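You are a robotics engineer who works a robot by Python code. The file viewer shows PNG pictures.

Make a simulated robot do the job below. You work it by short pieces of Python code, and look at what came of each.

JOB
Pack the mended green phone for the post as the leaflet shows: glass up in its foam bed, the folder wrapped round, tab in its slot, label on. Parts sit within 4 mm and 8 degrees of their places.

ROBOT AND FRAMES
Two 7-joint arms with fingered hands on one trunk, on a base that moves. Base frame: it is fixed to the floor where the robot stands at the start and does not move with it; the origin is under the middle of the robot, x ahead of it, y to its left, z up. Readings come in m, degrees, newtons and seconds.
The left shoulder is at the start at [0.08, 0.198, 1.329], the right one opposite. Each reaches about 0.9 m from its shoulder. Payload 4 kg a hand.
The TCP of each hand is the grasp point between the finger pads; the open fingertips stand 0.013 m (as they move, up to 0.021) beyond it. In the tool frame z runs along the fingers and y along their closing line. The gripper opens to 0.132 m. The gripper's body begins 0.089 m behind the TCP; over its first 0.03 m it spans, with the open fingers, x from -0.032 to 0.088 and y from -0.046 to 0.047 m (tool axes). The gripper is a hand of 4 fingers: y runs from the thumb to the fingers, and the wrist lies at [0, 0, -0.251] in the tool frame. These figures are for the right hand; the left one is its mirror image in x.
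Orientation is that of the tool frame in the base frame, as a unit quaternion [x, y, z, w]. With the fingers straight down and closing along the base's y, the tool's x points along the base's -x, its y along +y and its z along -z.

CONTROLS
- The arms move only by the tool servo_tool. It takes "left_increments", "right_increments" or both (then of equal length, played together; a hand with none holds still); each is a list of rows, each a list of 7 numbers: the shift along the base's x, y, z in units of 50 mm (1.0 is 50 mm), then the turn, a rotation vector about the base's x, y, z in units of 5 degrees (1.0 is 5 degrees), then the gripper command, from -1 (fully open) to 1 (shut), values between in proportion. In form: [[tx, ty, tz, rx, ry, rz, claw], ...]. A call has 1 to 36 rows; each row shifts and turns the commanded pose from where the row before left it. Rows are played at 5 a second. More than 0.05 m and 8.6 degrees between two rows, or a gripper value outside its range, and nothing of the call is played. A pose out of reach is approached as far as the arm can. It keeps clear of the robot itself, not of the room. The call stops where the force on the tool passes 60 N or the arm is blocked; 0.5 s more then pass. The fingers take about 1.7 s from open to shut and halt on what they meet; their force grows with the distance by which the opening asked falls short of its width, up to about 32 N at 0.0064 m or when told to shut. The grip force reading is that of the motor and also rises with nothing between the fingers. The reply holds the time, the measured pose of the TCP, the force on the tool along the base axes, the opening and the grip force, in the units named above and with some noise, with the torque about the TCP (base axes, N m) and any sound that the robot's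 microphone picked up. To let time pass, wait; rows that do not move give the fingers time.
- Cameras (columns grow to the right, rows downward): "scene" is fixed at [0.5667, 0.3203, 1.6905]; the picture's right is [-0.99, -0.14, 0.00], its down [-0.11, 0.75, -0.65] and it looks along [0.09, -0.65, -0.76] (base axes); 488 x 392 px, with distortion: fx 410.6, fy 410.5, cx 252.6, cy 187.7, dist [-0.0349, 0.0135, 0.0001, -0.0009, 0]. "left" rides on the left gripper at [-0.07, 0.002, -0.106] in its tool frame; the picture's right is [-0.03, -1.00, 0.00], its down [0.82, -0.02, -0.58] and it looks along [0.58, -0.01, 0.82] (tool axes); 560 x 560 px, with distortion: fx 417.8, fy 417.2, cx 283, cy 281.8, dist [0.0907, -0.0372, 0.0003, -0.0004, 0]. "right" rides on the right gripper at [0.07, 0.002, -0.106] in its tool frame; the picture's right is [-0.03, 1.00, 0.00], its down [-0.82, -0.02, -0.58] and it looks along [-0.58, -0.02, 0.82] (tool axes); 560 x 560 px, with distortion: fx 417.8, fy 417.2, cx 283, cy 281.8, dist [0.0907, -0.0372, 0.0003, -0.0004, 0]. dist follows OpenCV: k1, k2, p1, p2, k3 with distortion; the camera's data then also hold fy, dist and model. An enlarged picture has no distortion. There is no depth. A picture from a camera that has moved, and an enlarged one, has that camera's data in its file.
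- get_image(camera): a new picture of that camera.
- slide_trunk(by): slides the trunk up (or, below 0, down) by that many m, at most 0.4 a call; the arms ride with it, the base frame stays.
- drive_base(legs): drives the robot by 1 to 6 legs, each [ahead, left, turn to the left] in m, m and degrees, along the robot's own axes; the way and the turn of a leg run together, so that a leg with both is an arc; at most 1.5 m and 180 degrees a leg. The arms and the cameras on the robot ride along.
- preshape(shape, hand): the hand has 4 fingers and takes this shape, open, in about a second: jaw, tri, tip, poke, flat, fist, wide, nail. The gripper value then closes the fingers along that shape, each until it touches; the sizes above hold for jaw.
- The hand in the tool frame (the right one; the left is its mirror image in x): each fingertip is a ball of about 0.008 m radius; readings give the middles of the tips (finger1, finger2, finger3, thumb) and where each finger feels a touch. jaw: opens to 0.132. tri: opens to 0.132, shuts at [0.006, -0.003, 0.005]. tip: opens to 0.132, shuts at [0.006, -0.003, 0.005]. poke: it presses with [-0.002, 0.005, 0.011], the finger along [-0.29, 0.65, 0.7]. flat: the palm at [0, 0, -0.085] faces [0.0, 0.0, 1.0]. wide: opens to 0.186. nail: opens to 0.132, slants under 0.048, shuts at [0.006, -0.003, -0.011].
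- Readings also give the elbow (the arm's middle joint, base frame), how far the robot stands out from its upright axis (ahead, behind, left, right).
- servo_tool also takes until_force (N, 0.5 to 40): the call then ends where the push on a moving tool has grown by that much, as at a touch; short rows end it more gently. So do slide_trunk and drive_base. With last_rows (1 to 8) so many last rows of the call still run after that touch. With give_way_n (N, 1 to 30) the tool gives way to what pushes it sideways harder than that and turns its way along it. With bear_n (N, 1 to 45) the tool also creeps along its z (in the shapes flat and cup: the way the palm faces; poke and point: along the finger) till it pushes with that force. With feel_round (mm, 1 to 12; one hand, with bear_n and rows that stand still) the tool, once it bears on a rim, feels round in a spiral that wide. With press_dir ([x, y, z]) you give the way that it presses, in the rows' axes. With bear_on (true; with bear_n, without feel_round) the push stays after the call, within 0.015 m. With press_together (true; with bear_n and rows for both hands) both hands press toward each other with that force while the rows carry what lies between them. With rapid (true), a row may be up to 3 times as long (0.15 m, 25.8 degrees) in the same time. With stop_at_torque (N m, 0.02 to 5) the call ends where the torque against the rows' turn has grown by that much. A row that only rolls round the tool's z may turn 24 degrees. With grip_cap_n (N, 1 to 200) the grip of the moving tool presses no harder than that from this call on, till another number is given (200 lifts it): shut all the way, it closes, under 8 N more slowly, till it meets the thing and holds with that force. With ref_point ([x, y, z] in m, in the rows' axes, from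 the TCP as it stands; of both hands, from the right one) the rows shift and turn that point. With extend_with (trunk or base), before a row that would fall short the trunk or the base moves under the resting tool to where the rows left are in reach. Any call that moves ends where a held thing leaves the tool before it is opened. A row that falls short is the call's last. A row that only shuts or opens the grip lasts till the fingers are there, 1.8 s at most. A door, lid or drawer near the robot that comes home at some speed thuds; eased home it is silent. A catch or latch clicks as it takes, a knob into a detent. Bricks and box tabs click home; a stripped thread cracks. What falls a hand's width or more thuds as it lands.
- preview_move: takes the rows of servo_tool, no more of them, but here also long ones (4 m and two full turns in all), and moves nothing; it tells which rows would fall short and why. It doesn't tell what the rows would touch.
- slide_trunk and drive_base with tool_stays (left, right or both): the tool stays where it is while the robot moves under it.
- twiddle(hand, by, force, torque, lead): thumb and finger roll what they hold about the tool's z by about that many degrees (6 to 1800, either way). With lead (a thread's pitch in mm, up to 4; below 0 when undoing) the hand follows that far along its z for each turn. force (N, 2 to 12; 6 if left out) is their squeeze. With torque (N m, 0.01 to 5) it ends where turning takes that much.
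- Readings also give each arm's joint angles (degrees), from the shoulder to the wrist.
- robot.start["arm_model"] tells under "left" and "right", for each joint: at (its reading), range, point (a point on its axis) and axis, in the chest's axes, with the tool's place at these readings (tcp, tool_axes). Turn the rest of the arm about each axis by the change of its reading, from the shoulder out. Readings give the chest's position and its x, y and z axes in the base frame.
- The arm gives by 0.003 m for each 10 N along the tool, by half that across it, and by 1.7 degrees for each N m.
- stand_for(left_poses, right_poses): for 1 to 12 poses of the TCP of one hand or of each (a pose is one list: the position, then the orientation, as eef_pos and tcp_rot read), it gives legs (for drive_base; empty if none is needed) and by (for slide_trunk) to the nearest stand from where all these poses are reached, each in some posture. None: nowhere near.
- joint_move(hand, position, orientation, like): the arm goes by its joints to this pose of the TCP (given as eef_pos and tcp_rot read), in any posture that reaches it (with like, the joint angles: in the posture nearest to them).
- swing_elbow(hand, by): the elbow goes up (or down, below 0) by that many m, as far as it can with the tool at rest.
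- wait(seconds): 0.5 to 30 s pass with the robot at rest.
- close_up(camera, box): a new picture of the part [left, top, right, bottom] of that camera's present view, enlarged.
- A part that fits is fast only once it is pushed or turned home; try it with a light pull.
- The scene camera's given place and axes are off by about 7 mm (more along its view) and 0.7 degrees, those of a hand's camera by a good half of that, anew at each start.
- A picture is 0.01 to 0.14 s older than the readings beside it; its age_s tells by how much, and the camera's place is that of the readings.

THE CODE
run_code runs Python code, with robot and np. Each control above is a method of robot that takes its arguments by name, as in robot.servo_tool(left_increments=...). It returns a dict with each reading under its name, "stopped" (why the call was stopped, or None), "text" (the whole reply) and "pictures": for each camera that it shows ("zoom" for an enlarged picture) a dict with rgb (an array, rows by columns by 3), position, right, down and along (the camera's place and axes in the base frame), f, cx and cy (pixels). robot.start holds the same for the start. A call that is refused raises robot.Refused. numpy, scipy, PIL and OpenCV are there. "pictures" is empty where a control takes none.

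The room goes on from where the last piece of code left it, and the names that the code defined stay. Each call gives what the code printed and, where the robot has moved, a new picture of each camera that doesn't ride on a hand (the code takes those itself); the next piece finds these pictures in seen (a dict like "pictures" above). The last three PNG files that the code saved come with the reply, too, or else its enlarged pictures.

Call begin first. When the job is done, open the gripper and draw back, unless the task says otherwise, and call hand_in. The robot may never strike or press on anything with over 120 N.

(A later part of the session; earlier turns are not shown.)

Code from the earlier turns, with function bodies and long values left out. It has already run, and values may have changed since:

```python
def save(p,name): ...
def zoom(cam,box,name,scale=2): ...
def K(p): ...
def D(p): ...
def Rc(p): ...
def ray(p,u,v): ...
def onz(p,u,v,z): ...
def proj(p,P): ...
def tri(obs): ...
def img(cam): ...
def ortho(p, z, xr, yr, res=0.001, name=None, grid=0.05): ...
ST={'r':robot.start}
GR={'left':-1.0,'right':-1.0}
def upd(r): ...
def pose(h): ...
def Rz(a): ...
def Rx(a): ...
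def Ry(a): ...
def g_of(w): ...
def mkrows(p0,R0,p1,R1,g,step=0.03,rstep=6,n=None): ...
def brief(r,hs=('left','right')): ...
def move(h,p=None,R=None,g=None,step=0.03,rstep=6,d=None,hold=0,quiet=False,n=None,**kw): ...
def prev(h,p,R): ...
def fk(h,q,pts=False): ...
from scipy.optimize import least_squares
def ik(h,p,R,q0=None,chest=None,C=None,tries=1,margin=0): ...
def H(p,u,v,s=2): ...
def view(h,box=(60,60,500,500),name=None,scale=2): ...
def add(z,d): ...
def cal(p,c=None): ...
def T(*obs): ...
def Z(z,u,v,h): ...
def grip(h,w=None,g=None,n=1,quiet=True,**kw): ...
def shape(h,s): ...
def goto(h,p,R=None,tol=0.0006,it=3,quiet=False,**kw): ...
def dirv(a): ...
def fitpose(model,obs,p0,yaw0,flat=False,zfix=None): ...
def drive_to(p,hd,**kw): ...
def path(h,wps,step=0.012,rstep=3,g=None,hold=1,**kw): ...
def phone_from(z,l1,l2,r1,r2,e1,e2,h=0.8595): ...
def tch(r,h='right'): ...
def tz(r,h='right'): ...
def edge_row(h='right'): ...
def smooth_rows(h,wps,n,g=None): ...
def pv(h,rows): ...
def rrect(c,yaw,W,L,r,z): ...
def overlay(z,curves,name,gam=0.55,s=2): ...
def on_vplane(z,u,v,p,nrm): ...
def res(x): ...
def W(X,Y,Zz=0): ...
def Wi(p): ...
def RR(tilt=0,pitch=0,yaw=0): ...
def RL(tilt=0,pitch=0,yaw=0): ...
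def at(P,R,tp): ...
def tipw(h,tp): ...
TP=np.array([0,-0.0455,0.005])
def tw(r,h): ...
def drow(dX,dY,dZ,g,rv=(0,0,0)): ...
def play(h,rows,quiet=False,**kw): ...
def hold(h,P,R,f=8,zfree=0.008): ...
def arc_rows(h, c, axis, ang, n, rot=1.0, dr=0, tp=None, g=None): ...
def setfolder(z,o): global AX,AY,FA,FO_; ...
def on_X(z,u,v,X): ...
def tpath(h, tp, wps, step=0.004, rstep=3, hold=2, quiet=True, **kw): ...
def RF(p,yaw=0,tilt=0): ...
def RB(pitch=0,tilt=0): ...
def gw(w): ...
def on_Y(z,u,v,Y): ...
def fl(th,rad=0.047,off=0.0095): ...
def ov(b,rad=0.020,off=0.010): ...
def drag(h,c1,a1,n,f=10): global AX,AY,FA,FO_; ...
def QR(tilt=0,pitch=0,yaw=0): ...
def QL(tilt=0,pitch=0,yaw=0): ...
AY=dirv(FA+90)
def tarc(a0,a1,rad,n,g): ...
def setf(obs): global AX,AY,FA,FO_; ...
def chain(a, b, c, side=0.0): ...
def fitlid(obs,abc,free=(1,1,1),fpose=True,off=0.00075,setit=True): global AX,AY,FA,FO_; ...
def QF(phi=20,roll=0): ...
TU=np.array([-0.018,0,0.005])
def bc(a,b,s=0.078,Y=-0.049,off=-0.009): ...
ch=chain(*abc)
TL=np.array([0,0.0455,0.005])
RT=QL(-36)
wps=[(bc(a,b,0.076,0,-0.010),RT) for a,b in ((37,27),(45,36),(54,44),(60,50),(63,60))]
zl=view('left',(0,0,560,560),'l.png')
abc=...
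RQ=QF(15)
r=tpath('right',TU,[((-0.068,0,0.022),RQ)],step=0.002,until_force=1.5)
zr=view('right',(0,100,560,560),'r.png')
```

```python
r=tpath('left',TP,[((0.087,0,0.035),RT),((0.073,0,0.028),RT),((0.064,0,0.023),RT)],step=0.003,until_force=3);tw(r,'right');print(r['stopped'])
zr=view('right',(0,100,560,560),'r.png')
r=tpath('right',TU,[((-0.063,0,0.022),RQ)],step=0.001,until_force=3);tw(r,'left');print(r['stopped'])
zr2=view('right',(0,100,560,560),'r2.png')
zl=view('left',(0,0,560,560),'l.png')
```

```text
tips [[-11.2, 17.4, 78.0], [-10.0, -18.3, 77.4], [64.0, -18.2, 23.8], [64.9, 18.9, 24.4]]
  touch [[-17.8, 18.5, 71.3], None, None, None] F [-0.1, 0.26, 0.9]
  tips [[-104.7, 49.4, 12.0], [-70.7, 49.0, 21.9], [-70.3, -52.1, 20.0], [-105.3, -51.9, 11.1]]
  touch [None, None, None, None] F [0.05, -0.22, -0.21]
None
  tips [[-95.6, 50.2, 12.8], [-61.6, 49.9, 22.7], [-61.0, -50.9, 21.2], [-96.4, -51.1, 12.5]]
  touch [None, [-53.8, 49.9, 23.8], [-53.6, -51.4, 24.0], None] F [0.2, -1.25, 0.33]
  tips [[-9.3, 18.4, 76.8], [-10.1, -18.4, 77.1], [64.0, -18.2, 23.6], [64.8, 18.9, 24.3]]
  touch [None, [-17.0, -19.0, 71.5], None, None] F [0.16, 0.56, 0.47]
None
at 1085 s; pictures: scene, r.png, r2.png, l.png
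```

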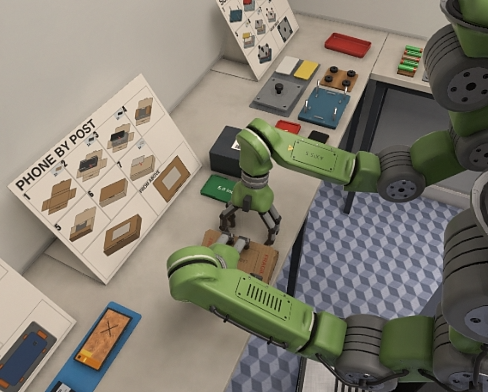

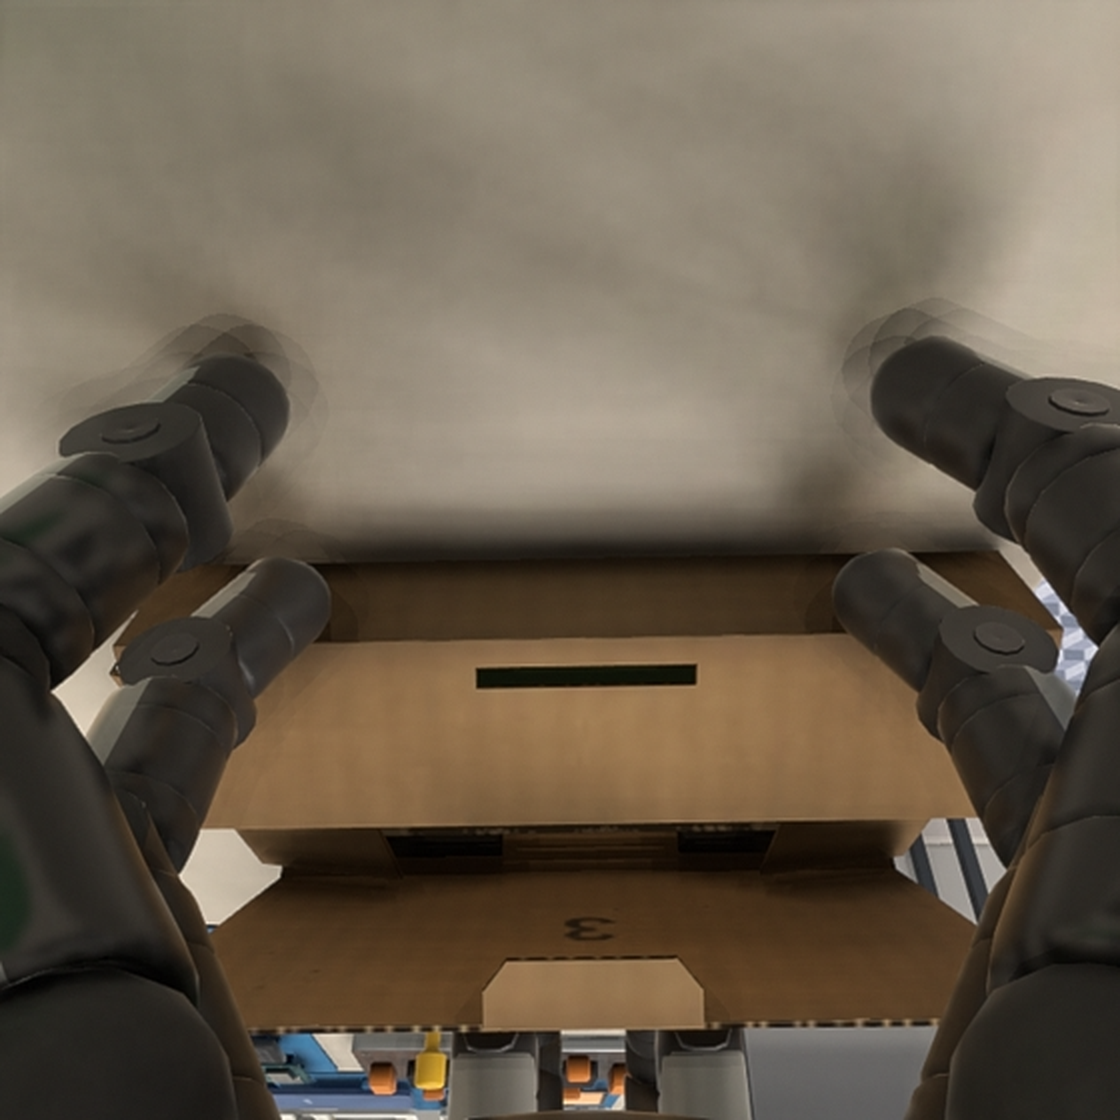

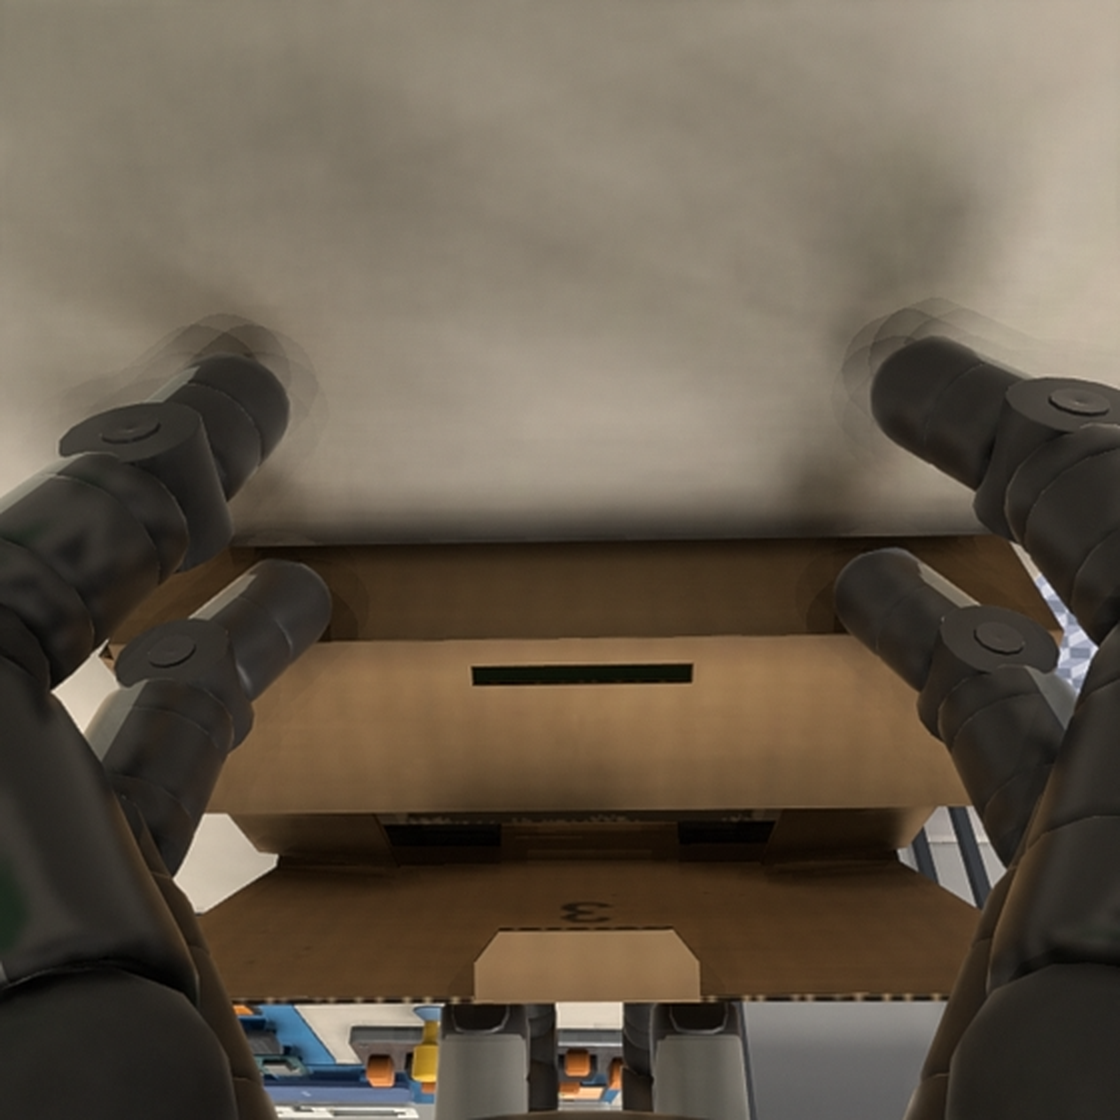

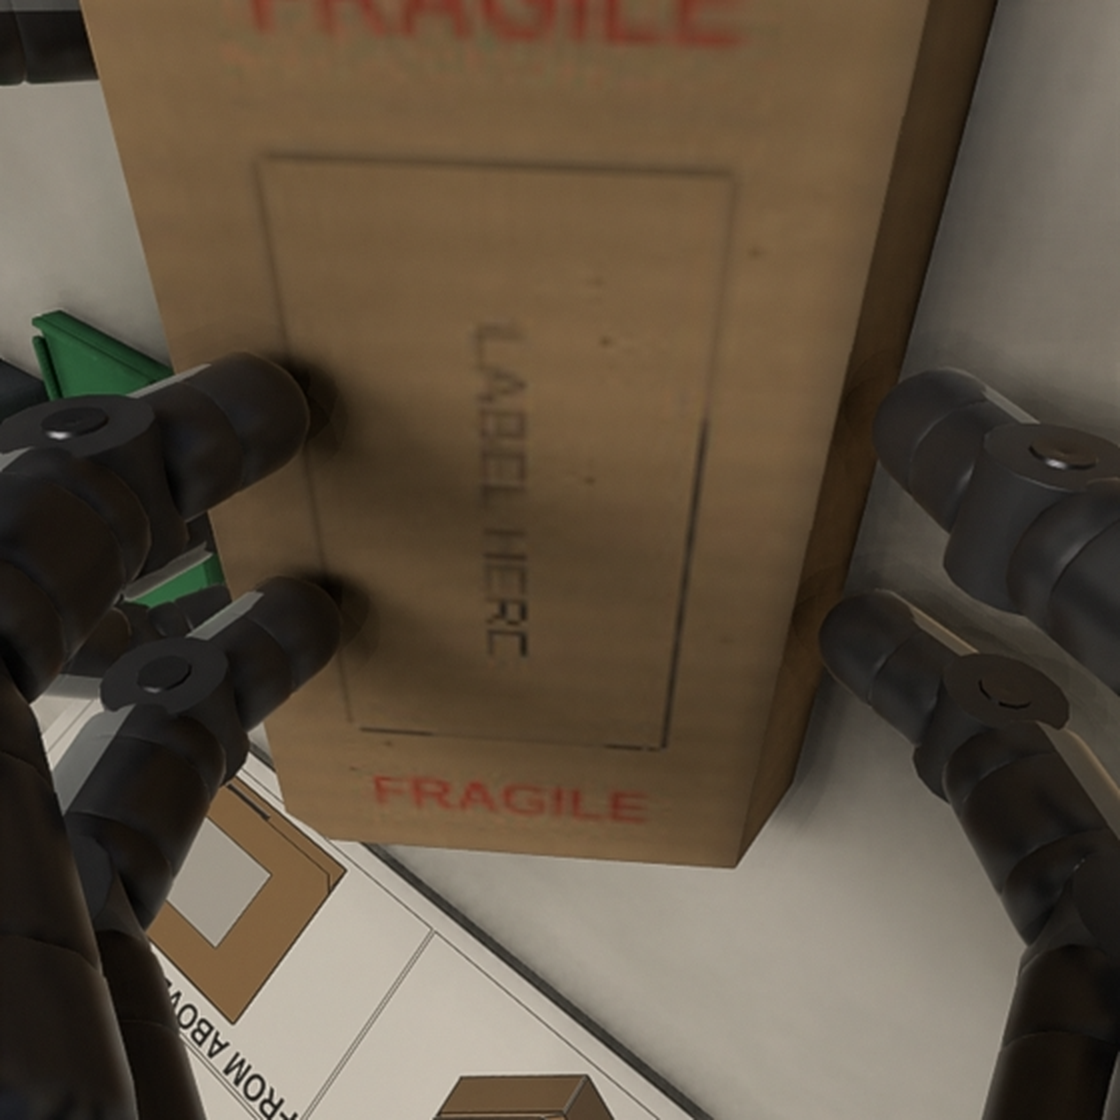

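```python
r=tpath('left',TP,[((0.0575,0,0.0215),RT)],step=0.001,until_force=3.5);tw(r,'right');print(r['stopped'])
r=tpath('right',TU,[((-0.0572,0,0.0215),RQ)],step=0.001,until_force=3.5,hold=3);tw(r,'left');print(r['stopped'])
zr=view('right',(130,260,430,560),'r.png')
zl=view('left',(0,0,560,560),'l.png')
tw(ST['r'],'left');tw(ST['r'],'right')
```

```text
tips [[-16.3, 18.2, 75.9], [-14.5, -17.9, 76.6], [58.6, -17.9, 22.2], [58.4, 18.8, 21.1]]
  touch [[-22.8, 18.0, 69.0], None, [51.2, -17.8, 21.7], [50.9, 18.4, 22.1]] F [0.17, 1.87, 0.86]
  tips [[-95.3, 50.2, 12.6], [-60.6, 51.1, 20.8], [-61.2, -50.5, 21.9], [-96.1, -51.1, 12.5]]
  touch [None, [-53.1, 50.5, 23.3], [-52.9, -50.2, 23.7], None] F [-0.07, -0.89, -0.24]
None
  tips [[-92.4, 52.0, 13.3], [-57.5, 50.8, 21.7], [-57.9, -49.7, 21.8], [-93.1, -49.3, 13.0]]
  touch [None, [-50.8, 51.0, 22.4], [-50.6, -50.5, 22.5], None] F [-0.36, -2.39, 0.61]
  tips [[-16.5, 18.3, 75.8], [-14.9, -18.4, 75.3], [57.8, -18.0, 23.0], [58.0, 19.2, 22.0]]
  touch [None, [-23.7, -18.4, 68.6], [51.2, -17.3, 22.2], [50.4, 18.7, 22.3]] F [0.42, 2.17, 0.67]
None
  tips [[-15.7, 18.4, 75.3], [-14.9, -18.4, 75.5], [58.0, -18.4, 22.5], [57.4, 18.8, 22.4]]
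  touch [[-23.2, 18.0, 69.2], None, [52.1, -18.1, 22.4], [51.5, 19.5, 22.0]] F [0.13, 1.81, -0.26]
  tips [[-92.2, 51.8, 12.7], [-57.7, 52.1, 21.8], [-58.1, -48.5, 22.2], [-93.3, -49.5, 12.8]]
  touch [None, [-51.0, 52.3, 22.8], [-50.8, -49.7, 22.2], None] F [-0.64, -2.33, 0.69]
at 1090 s; pictures: scene, r.png, l.png
```

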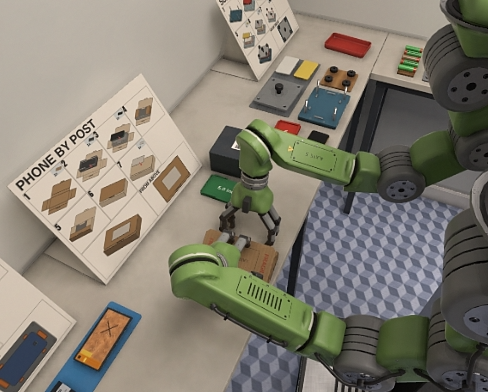

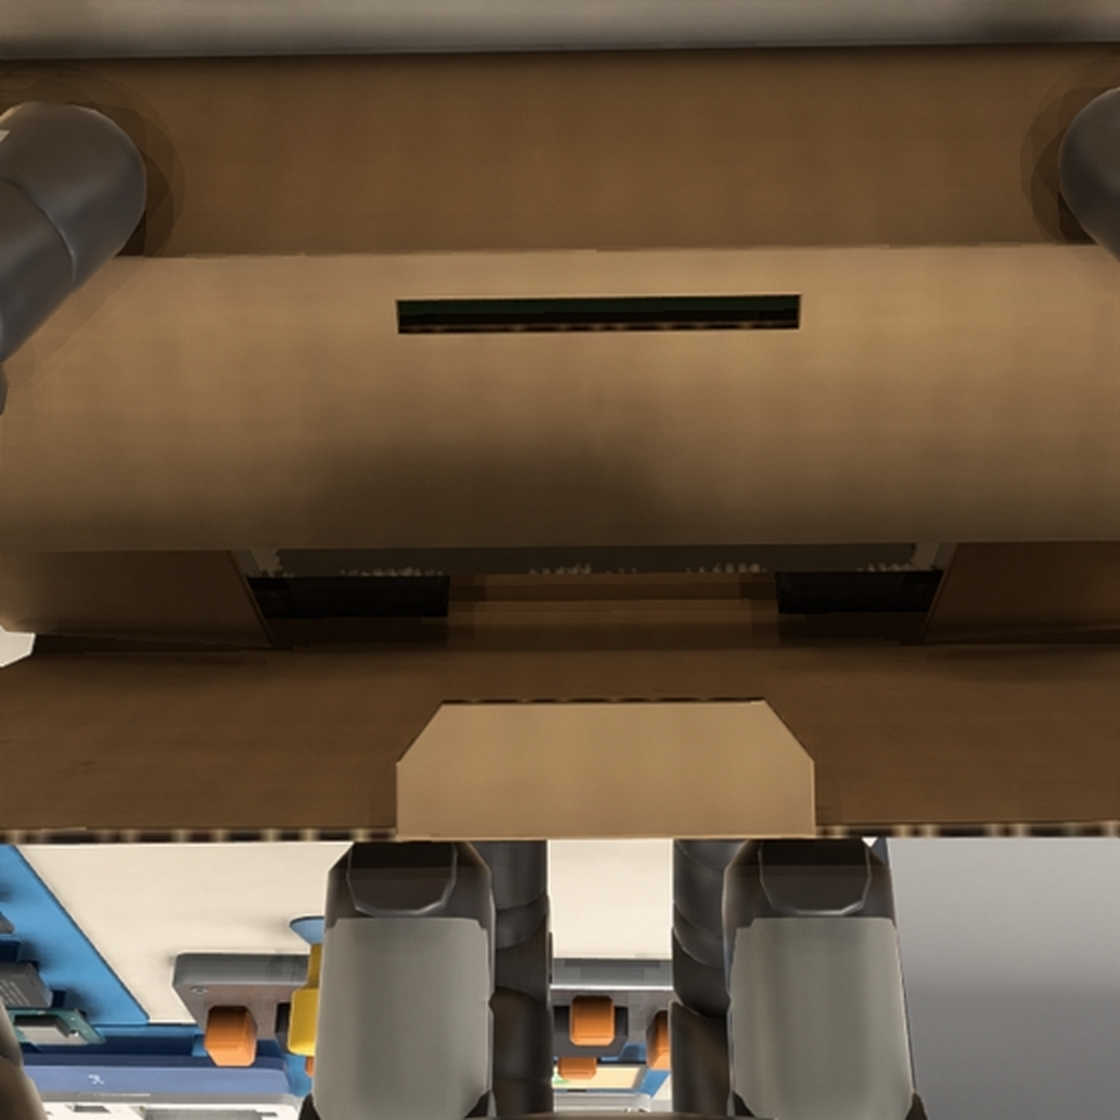

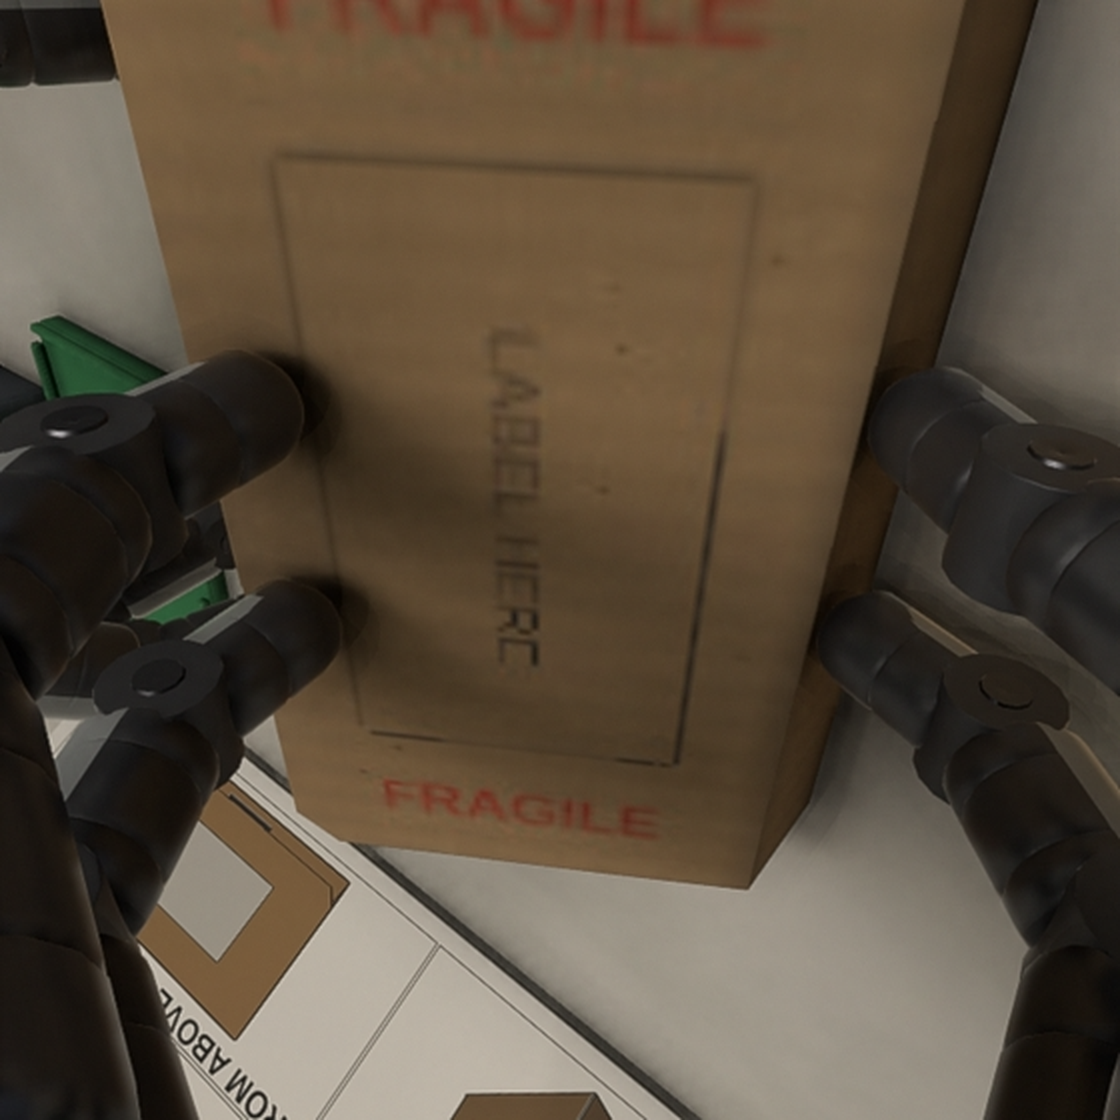

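```python
r=tpath('left',TP,[((0.0562,0,0.0215),QL(-30)),((0.056,0,0.0215),QL(-24))],step=0.001,rstep=1.0,until_force=5);tw(r,'right');print(r['stopped'])
r=tpath('right',TU,[((-0.0555,0,0.0215),RQ)],step=0.001,hold=3);tw(r,'left')
zr=view('right',(170,280,400,510),'r.png')
zS=zoom('scene',(170,200,310,340),'s.png')
```

```text
tips [[-25.7, 18.5, 58.8], [-25.6, -18.4, 58.6], [56.9, -17.7, 20.5], [56.1, 18.7, 21.9]]
  touch [[-31.2, 17.0, 50.3], None, [51.1, -18.2, 21.3], [50.2, 18.8, 21.6]] F [0.2, 3.13, 1.45]
  tips [[-92.4, 52.0, 13.1], [-58.0, 50.5, 21.7], [-57.5, -50.0, 22.9], [-93.1, -49.3, 12.8]]
  touch [None, [-49.4, 52.1, 19.3], [-50.1, -50.1, 21.2], None] F [-0.51, -2.39, 1.07]
None
  tips [[-91.9, 51.6, 11.8], [-57.9, 50.8, 22.0], [-58.0, -49.2, 21.7], [-92.7, -49.7, 11.7]]
  touch [None, [-50.4, 53.7, 15.2], [-49.8, -51.4, 15.9], None] F [-1.21, -5.06, 1.99]
  tips [[-26.8, 18.3, 59.2], [-26.4, -18.2, 59.5], [57.0, -17.8, 20.7], [57.8, 19.2, 22.4]]
  touch [[-32.4, 16.8, 51.0], None, [50.4, -18.5, 21.7], [50.7, 18.9, 22.3]] F [0.62, 3.93, 1.53]
at 1095 s; pictures: scene, r.png, s.png
```

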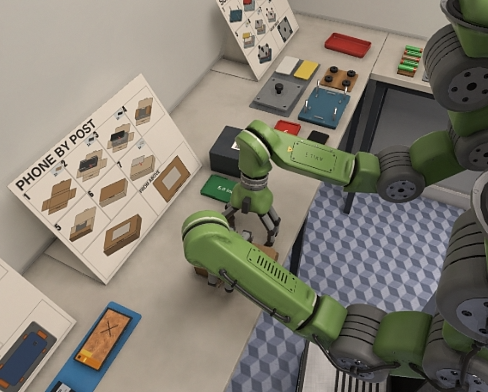

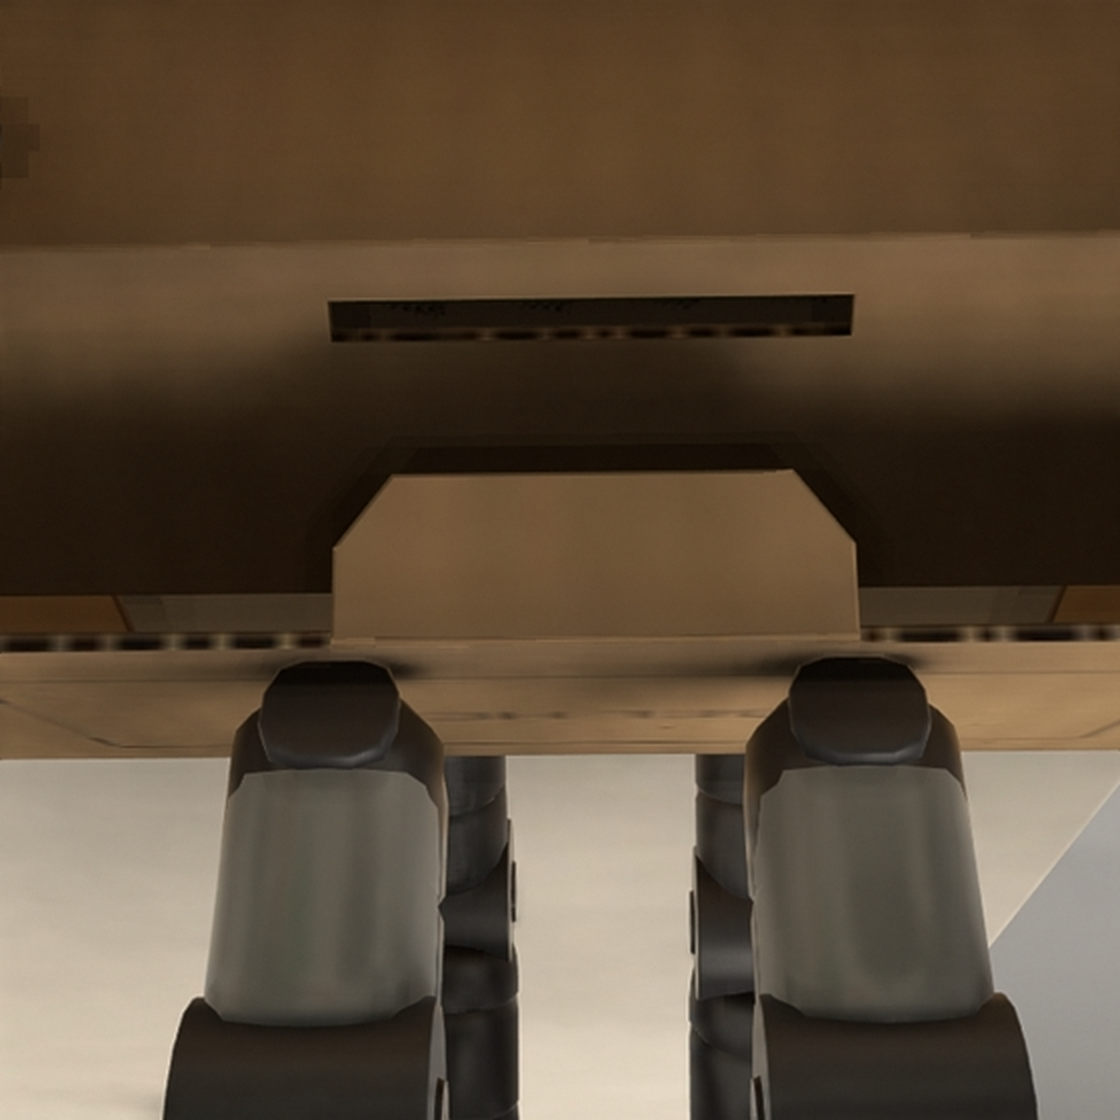

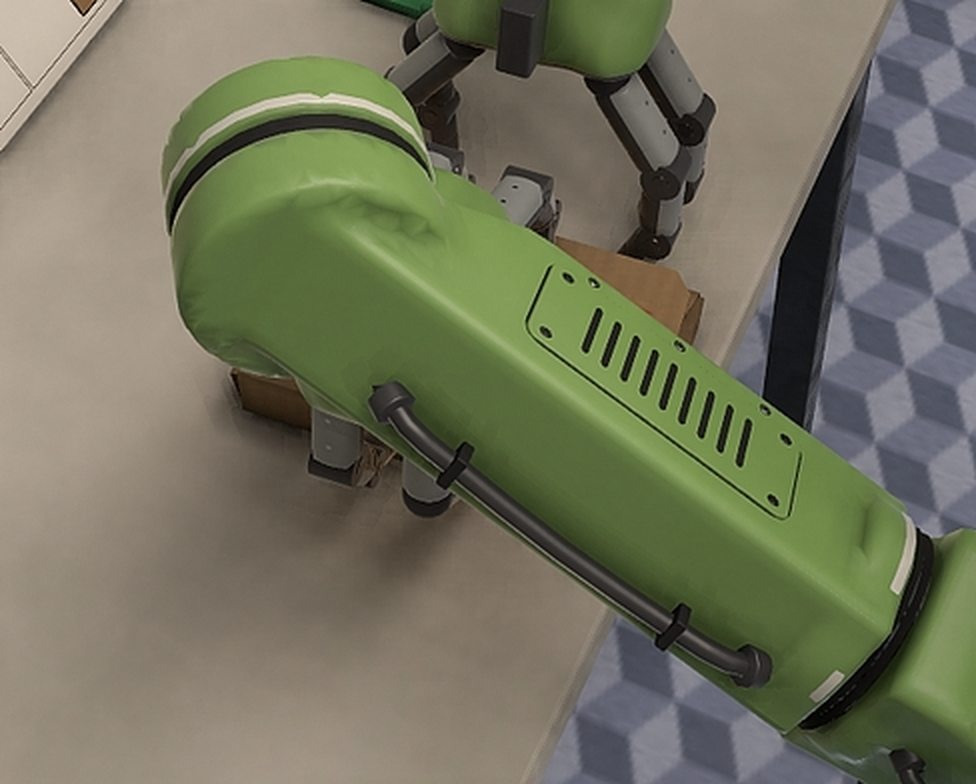

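```python
def pair(z,a,b,w):
    def f(x):
        o=[]
        for (u,v),s in ((a,-1),(b,1)):
            c,uu,vv=H(cal(z),u,v);o+=list(proj(c,W(x[0]+s*x[3],x[1]+s*w/2,x[2]))[0]-[uu,vv])
        return o
    return least_squares(f,[-0.04,0,0.03,0],x_scale=0.001).x*1000
print('slot front',pair(zr,(329,301),(854,294),0.039),'slot back',pair(zr,(332,343),(852,336),0.039))
print('tip',pair(zr,(392,476),(793,469),0.028),'shoulder',pair(zr,(334,548),(856,543),0.036),'base',pair(zr,(333,641),(860,636),0.036))
print(Wi(cal(zr)['position']))
r=tpath('left',TP,[((0.0562,0,0.0215),QL(-20))],step=0.001,rstep=0.7,until_force=3);tw(r,'right');print(r['stopped'])
zr=view('right',(170,280,400,510),'r.png')
```

```text
slot front [-41.7456  -1.2808  26.0051   0.1689] slot back [-38.4787  -1.3109  27.6454   0.1549]
tip [-41.7711  -1.4463  40.2883  -0.0324] shoulder [-40.1264  -1.3626  44.9714   0.25  ] base [-37.3136  -1.3886  50.4472   0.2381]
[-0.172  -0.001   0.1073]
t=1097.1 stop=stopped in row 6 (left hand): the force on the tool changed by as much as was asked; the commanded pose now lies on the row's line, as far along as the tool got
 left p=[ 0.6783 -0.1436  0.894 ] q=[ 0.979 -0.097 -0.019  0.177] F=[0.3, 2.8, -0.8] M=[0.06, -0.03, 0.0] w=0.0757 gf=0.1
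  # left_touch: [-, -, [0.0178, -0.0396, 0.0073], [-0.0192, -0.0394, 0.0084]] | right_touch: [-, [-0.0241, 0.0522, 0.012], [-0.0242, -0.0527, 0.0103], -] | left joints allow a turn about the tool's z of: [230.0, -120.0] | stopped in row 6 (left hand): the force on the tool changed by as much as was asked; the commanded pose now lies on the row's line, as far along as the tool got
  tips [[-28.7, 16.5, 53.4], [-29.3, -18.8, 54.2], [56.4, -19.1, 21.8], [55.9, 17.6, 21.0]]
  touch [None, None, [50.4, -19.1, 21.7], [49.7, 17.9, 20.9]] F [0.3, 2.8, -0.8]
  tips [[-92.0, 51.1, 11.1], [-58.1, 50.4, 20.2], [-57.1, -50.4, 21.1], [-92.8, -50.2, 11.0]]
  touch [None, [-49.9, 52.4, 15.3], [-50.1, -52.5, 17.2], None] F [-1.7, -2.2, 1.3]
stopped in row 6 (left hand): the force on the tool changed by as much as was asked; the commanded pose now lies on the row's line, as far along as the tool got
at 1098 s; pictures: scene, r.png
```

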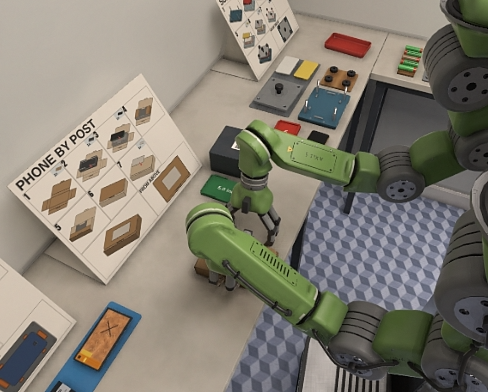

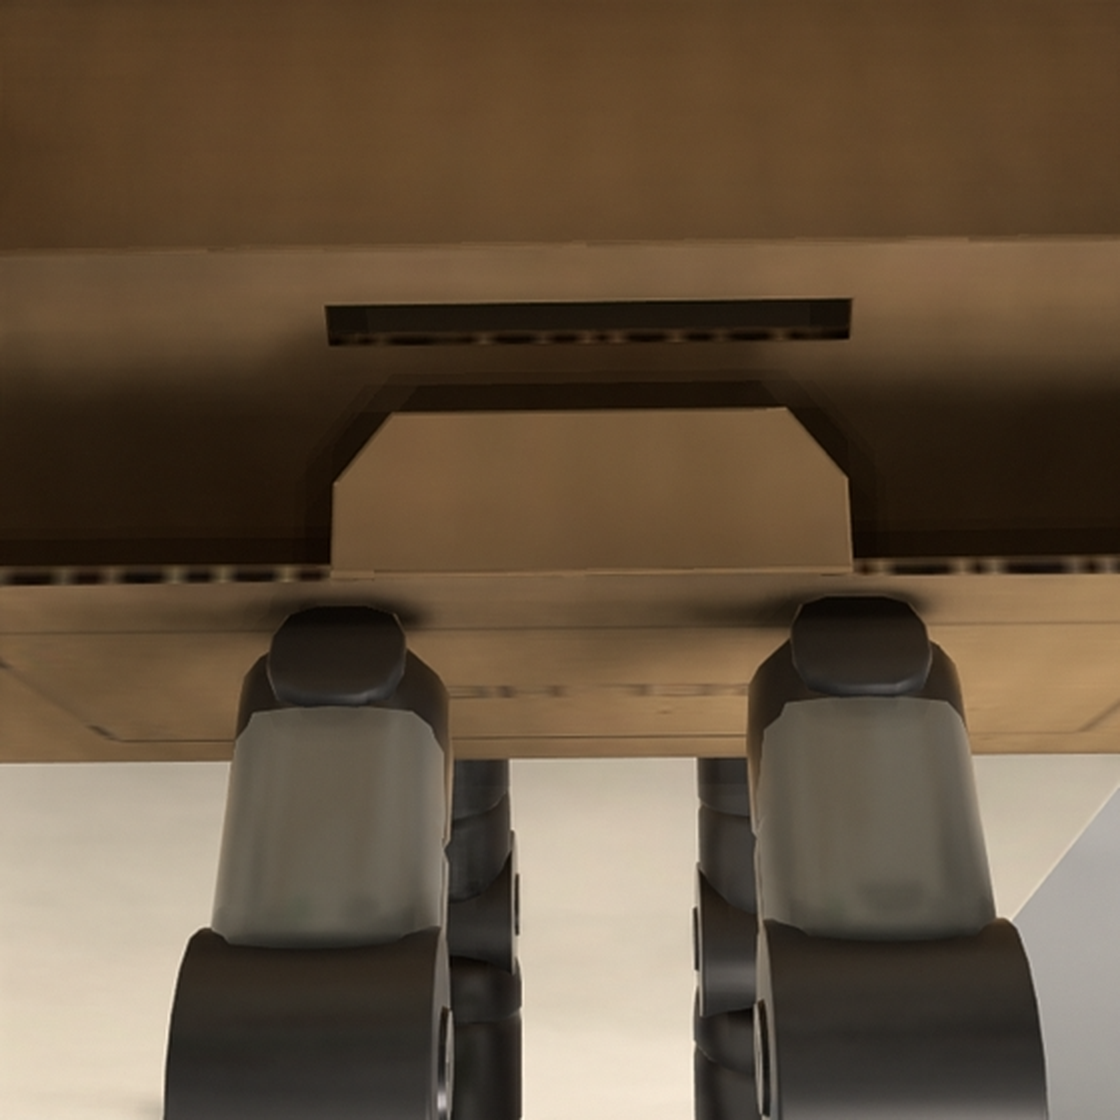

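```python
print('slot front',pair(zr,(325,306),(853,298),0.039),'slot back',pair(zr,(329,347),(850,339),0.039))
print('tip',pair(zr,(392,413),(787,407),0.028),'shoulder',pair(zr,(334,483),(848,477),0.036),'base',pair(zr,(332,578),(853,572),0.036))
g=GR['right']
r=play('right',[drow(-0.0006,0,0,g)]*2+[[0]*6+[g]]*3,quiet=True);tw(r,'right')
def lrot(deg,n,**kw):
    p0,R0=pose('left');c=p0+R0.apply(TP)
    r=play('left',arc_rows('left',c,-AY,deg,n,rot=1.0,tp=np.zeros(3))+[[0]*6+[GR['left']]]*3,quiet=True,**kw);tw(r,'left');tw(r,'right')
    ex=[l for l in r['text'].split('\n') if 'sound' in l or 'click' in l or 'heard' in l];print(ex,r['stopped']);return r
r=lrot(2.5,5)
zr=view('right',(200,320,360,480),'r.png')
```

```text
slot front [-44.3586  -0.7487  27.4099   0.0528] slot back [-40.6536  -0.773   28.6897   0.0337]
tip [-44.7017  -0.8366  36.5442   0.0141] shoulder [-43.1044  -0.8255  41.1631   0.1325] base [-40.6689  -0.8451  47.1094   0.1166]
  tips [[-92.5, 52.2, 12.2], [-58.3, 53.0, 21.1], [-57.4, -49.3, 22.2], [-93.1, -49.2, 12.1]]
  touch [None, [-50.6, 52.8, 17.3], [-50.3, -50.1, 21.5], None] F [-0.9, -1.86, 0.09]
  tips [[-31.9, 18.0, 49.8], [-31.5, -17.9, 48.9], [55.1, -18.1, 20.6], [54.8, 17.5, 20.1]]
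  touch [[-36.7, 18.9, 42.3], None, [48.3, -17.9, 19.7], [47.3, 19.1, 20.6]] F [0.44, 2.8, 0.84]
  tips [[-92.6, 52.3, 12.3], [-58.3, 53.0, 21.2], [-57.8, -49.3, 22.2], [-93.5, -49.0, 12.0]]
  touch [None, [-51.3, 53.3, 19.0], [-49.5, -49.6, 20.2], None] F [-0.3, -2.36, 0.58]
[] None
at 1102 s; pictures: scene, r.png
```

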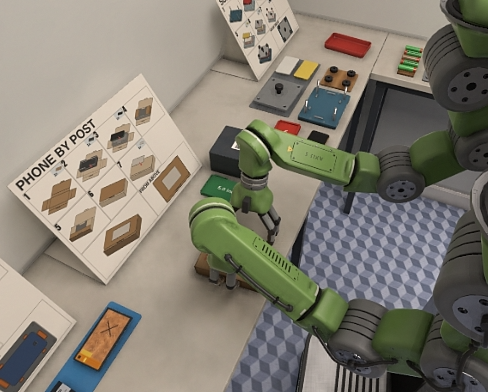

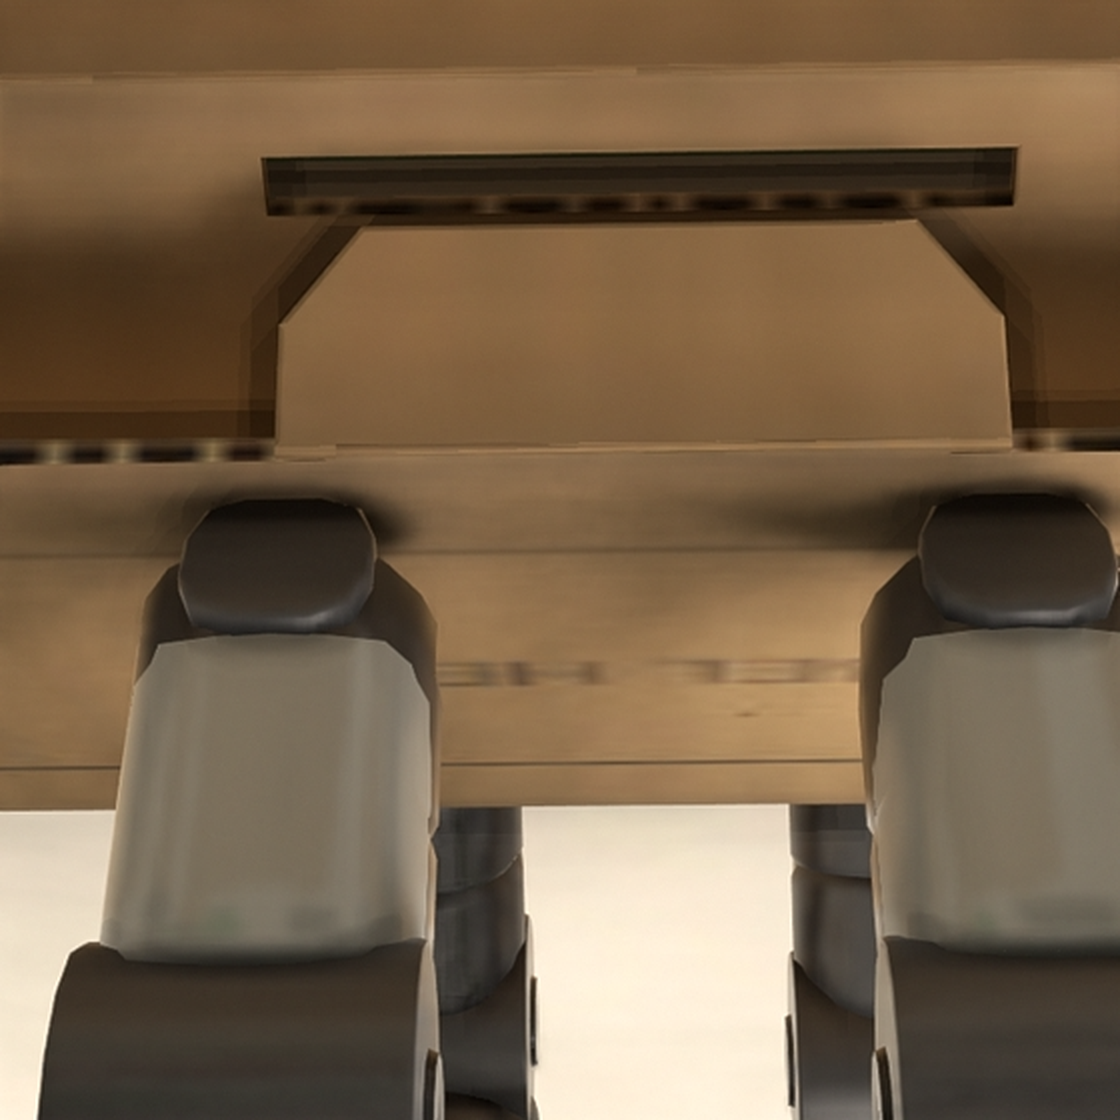

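```python
print('slot front',pair(zr,(262,158),(1018,147),0.039),'slot back',pair(zr,(268,216),(1015,205),0.039))
print('tip',pair(zr,(361,226),(917,220),0.028),'shoulder',pair(zr,(279,325),(1005,316),0.036),'base',pair(zr,(276,450),(1012,440),0.036))
a=np.asarray(zr['rgb']).astype(float).mean(2)
print(a.shape)
for row in (84,88,92,96,100): 
    l=a[row];print(row,np.round(l[126:140]),np.round(l[502:516]))
for row in (175,190,205): 
    l=a[row];print(row,np.round(l[132:146]),np.round(l[498:512]))
```

```text
slot front [-43.373   -0.4694  27.2267   0.1345] slot back [-39.8678  -0.4552  28.5848   0.1189]
tip [-44.1915  -0.5716  31.868    0.1912] shoulder [-43.0859  -0.5333  36.7542   0.1782] base [-40.9661  -0.5667  42.4044   0.1147]
(560, 560)
84 [94. 93. 94. 94. 92. 46. 39. 34. 28. 30. 30. 30. 30. 30.] [ 20.  22.  20.  25.  39.  35.  73.  90. 101. 105. 102. 103. 102. 101.]
88 [85. 86. 82. 85. 89. 56. 33. 34. 20. 20. 21. 21. 21. 19.] [ 27.  29.  28.  35.  36.  45.  77.  88.  98. 100. 100. 101.  99.  99.]
92 [77. 75. 74. 74. 73. 65. 33. 37. 32. 26. 28. 28. 28. 27.] [31. 31. 32. 42. 31. 51. 78. 86. 97. 97. 95. 96. 95. 94.]
96 [69. 68. 67. 67. 66. 67. 38. 31. 32. 27. 28. 26. 27. 27.] [25. 25. 23. 25. 27. 57. 77. 86. 93. 92. 92. 92. 91. 91.]
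100 [63. 65. 64. 64. 61. 60. 48. 19. 28. 32. 32. 31. 31. 31.] [ 9.  9.  6.  8. 31. 65. 82. 89. 89. 89. 88. 87. 87. 88.]
175 [38. 36. 37. 37. 38. 36. 36. 70. 80. 88. 97. 98. 98. 97.] [109. 108. 109. 117. 124.  66.  31.  39.  38.  38.  38.  39.  39.  38.]
190 [40. 39. 39. 39. 40. 33. 59. 84. 85. 96. 97. 96. 96. 95.] [102. 103. 103. 105. 113. 126.  63.  31.  42.  42.  41.  41.  40.  41.]
205 [27. 27. 28. 28. 23. 40. 76. 80. 87. 95. 94. 94. 94. 95.] [100. 100. 100. 100. 101. 108. 118.  53.  22.  27.  27.  27.  27.  28.]
at 1102 s; pictures: none, as the robot has not moved
```

```python
g=GR['right'];gl=GR['left']
r=upd(robot.servo_tool(right_increments=[drow(-0.0005,0,0,g)]*4+[[0]*6+[g]]*3,left_increments=[drow(0.00025,0,0,gl)]*4+[[0]*6+[gl]]*3));tw(r,'right');tw(r,'left')
zr=view('right',(200,320,360,480),'r.png')
```

```text
tips [[-95.3, 50.6, 11.1], [-61.1, 51.3, 20.0], [-60.5, -51.0, 21.0], [-96.2, -50.7, 10.8]]
  touch [None, None, None, None] F [0.02, -0.13, -0.14]
  tips [[-31.1, 19.8, 49.7], [-30.8, -16.0, 49.2], [55.0, -16.4, 20.9], [55.1, 19.2, 21.3]]
  touch [[-35.4, 21.5, 41.5], None, None, None] F [0.29, 0.68, 0.87]
at 1104 s; pictures: scene, r.png
```

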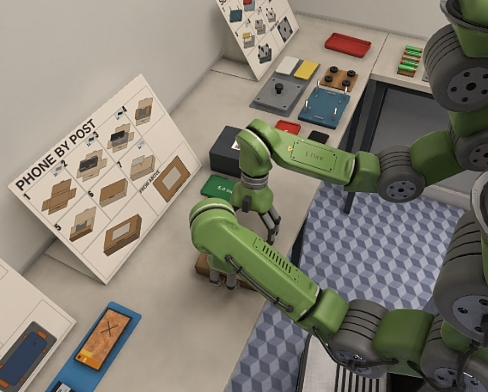

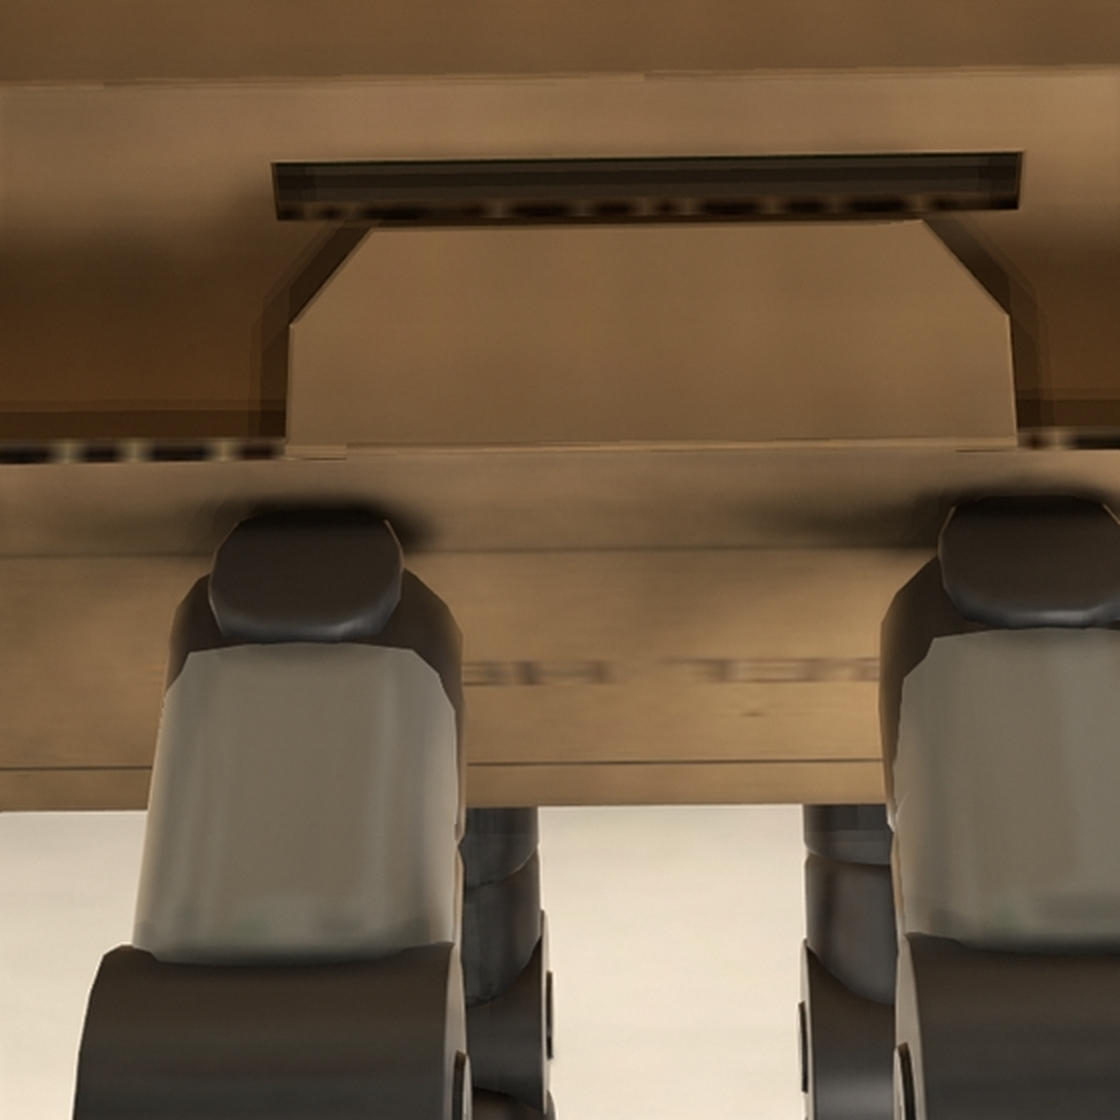

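```python
print('slot front',pair(zr,(272,162),(1023,151),0.039),'slot back',pair(zr,(277,220),(1019,209),0.039))
print('tip',pair(zr,(372,227),(923,220),0.028),'shoulder',pair(zr,(290,325),(1009,315),0.036),'base',pair(zr,(287,448),(1016,438),0.036))
r=lrot(-8,8)
zr0=view('right',(200,320,360,480),'r0.png')
r=lrot(8,12)
zr=view('right',(200,320,360,480),'r.png')
```

```text
slot front [-46.1176  -0.2456  26.8052   0.1034] slot back [-42.5801  -0.2771  28.1717   0.0868]
tip [-46.7555  -0.303   31.1563   0.1191] shoulder [-45.5914  -0.3191  36.0004   0.0956] base [-43.5186  -0.348   41.6571   0.0812]
  tips [[-26.8, 18.8, 62.8], [-27.6, -19.3, 62.9], [54.8, -18.4, 21.7], [54.7, 17.8, 22.3]]
  touch [None, None, [47.0, -18.2, 21.1], None] F [0.12, 0.6, 0.02]
  tips [[-95.7, 50.6, 11.2], [-61.2, 49.1, 19.1], [-61.6, -50.3, 20.8], [-96.4, -50.7, 10.9]]
  touch [None, [-54.0, 49.4, 19.3], [-52.6, -50.6, 20.5], None] F [-0.18, -0.76, 0.08]
[] None
  tips [[-29.7, 18.3, 49.6], [-29.6, -18.8, 50.1], [57.4, -18.1, 18.7], [56.2, 18.0, 20.1]]
  touch [[-35.1, 18.0, 41.7], None, None, None] F [0.36, 0.55, 0.84]
  tips [[-95.8, 50.7, 11.2], [-61.1, 50.9, 19.9], [-61.0, -51.0, 20.3], [-96.5, -50.6, 10.9]]
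  touch [None, [-54.1, 50.9, 20.1], [-52.9, -50.7, 20.2], None] F [-0.36, -0.98, 0.13]
[] None
at 1111 s; pictures: scene, r0.png, r.png
```

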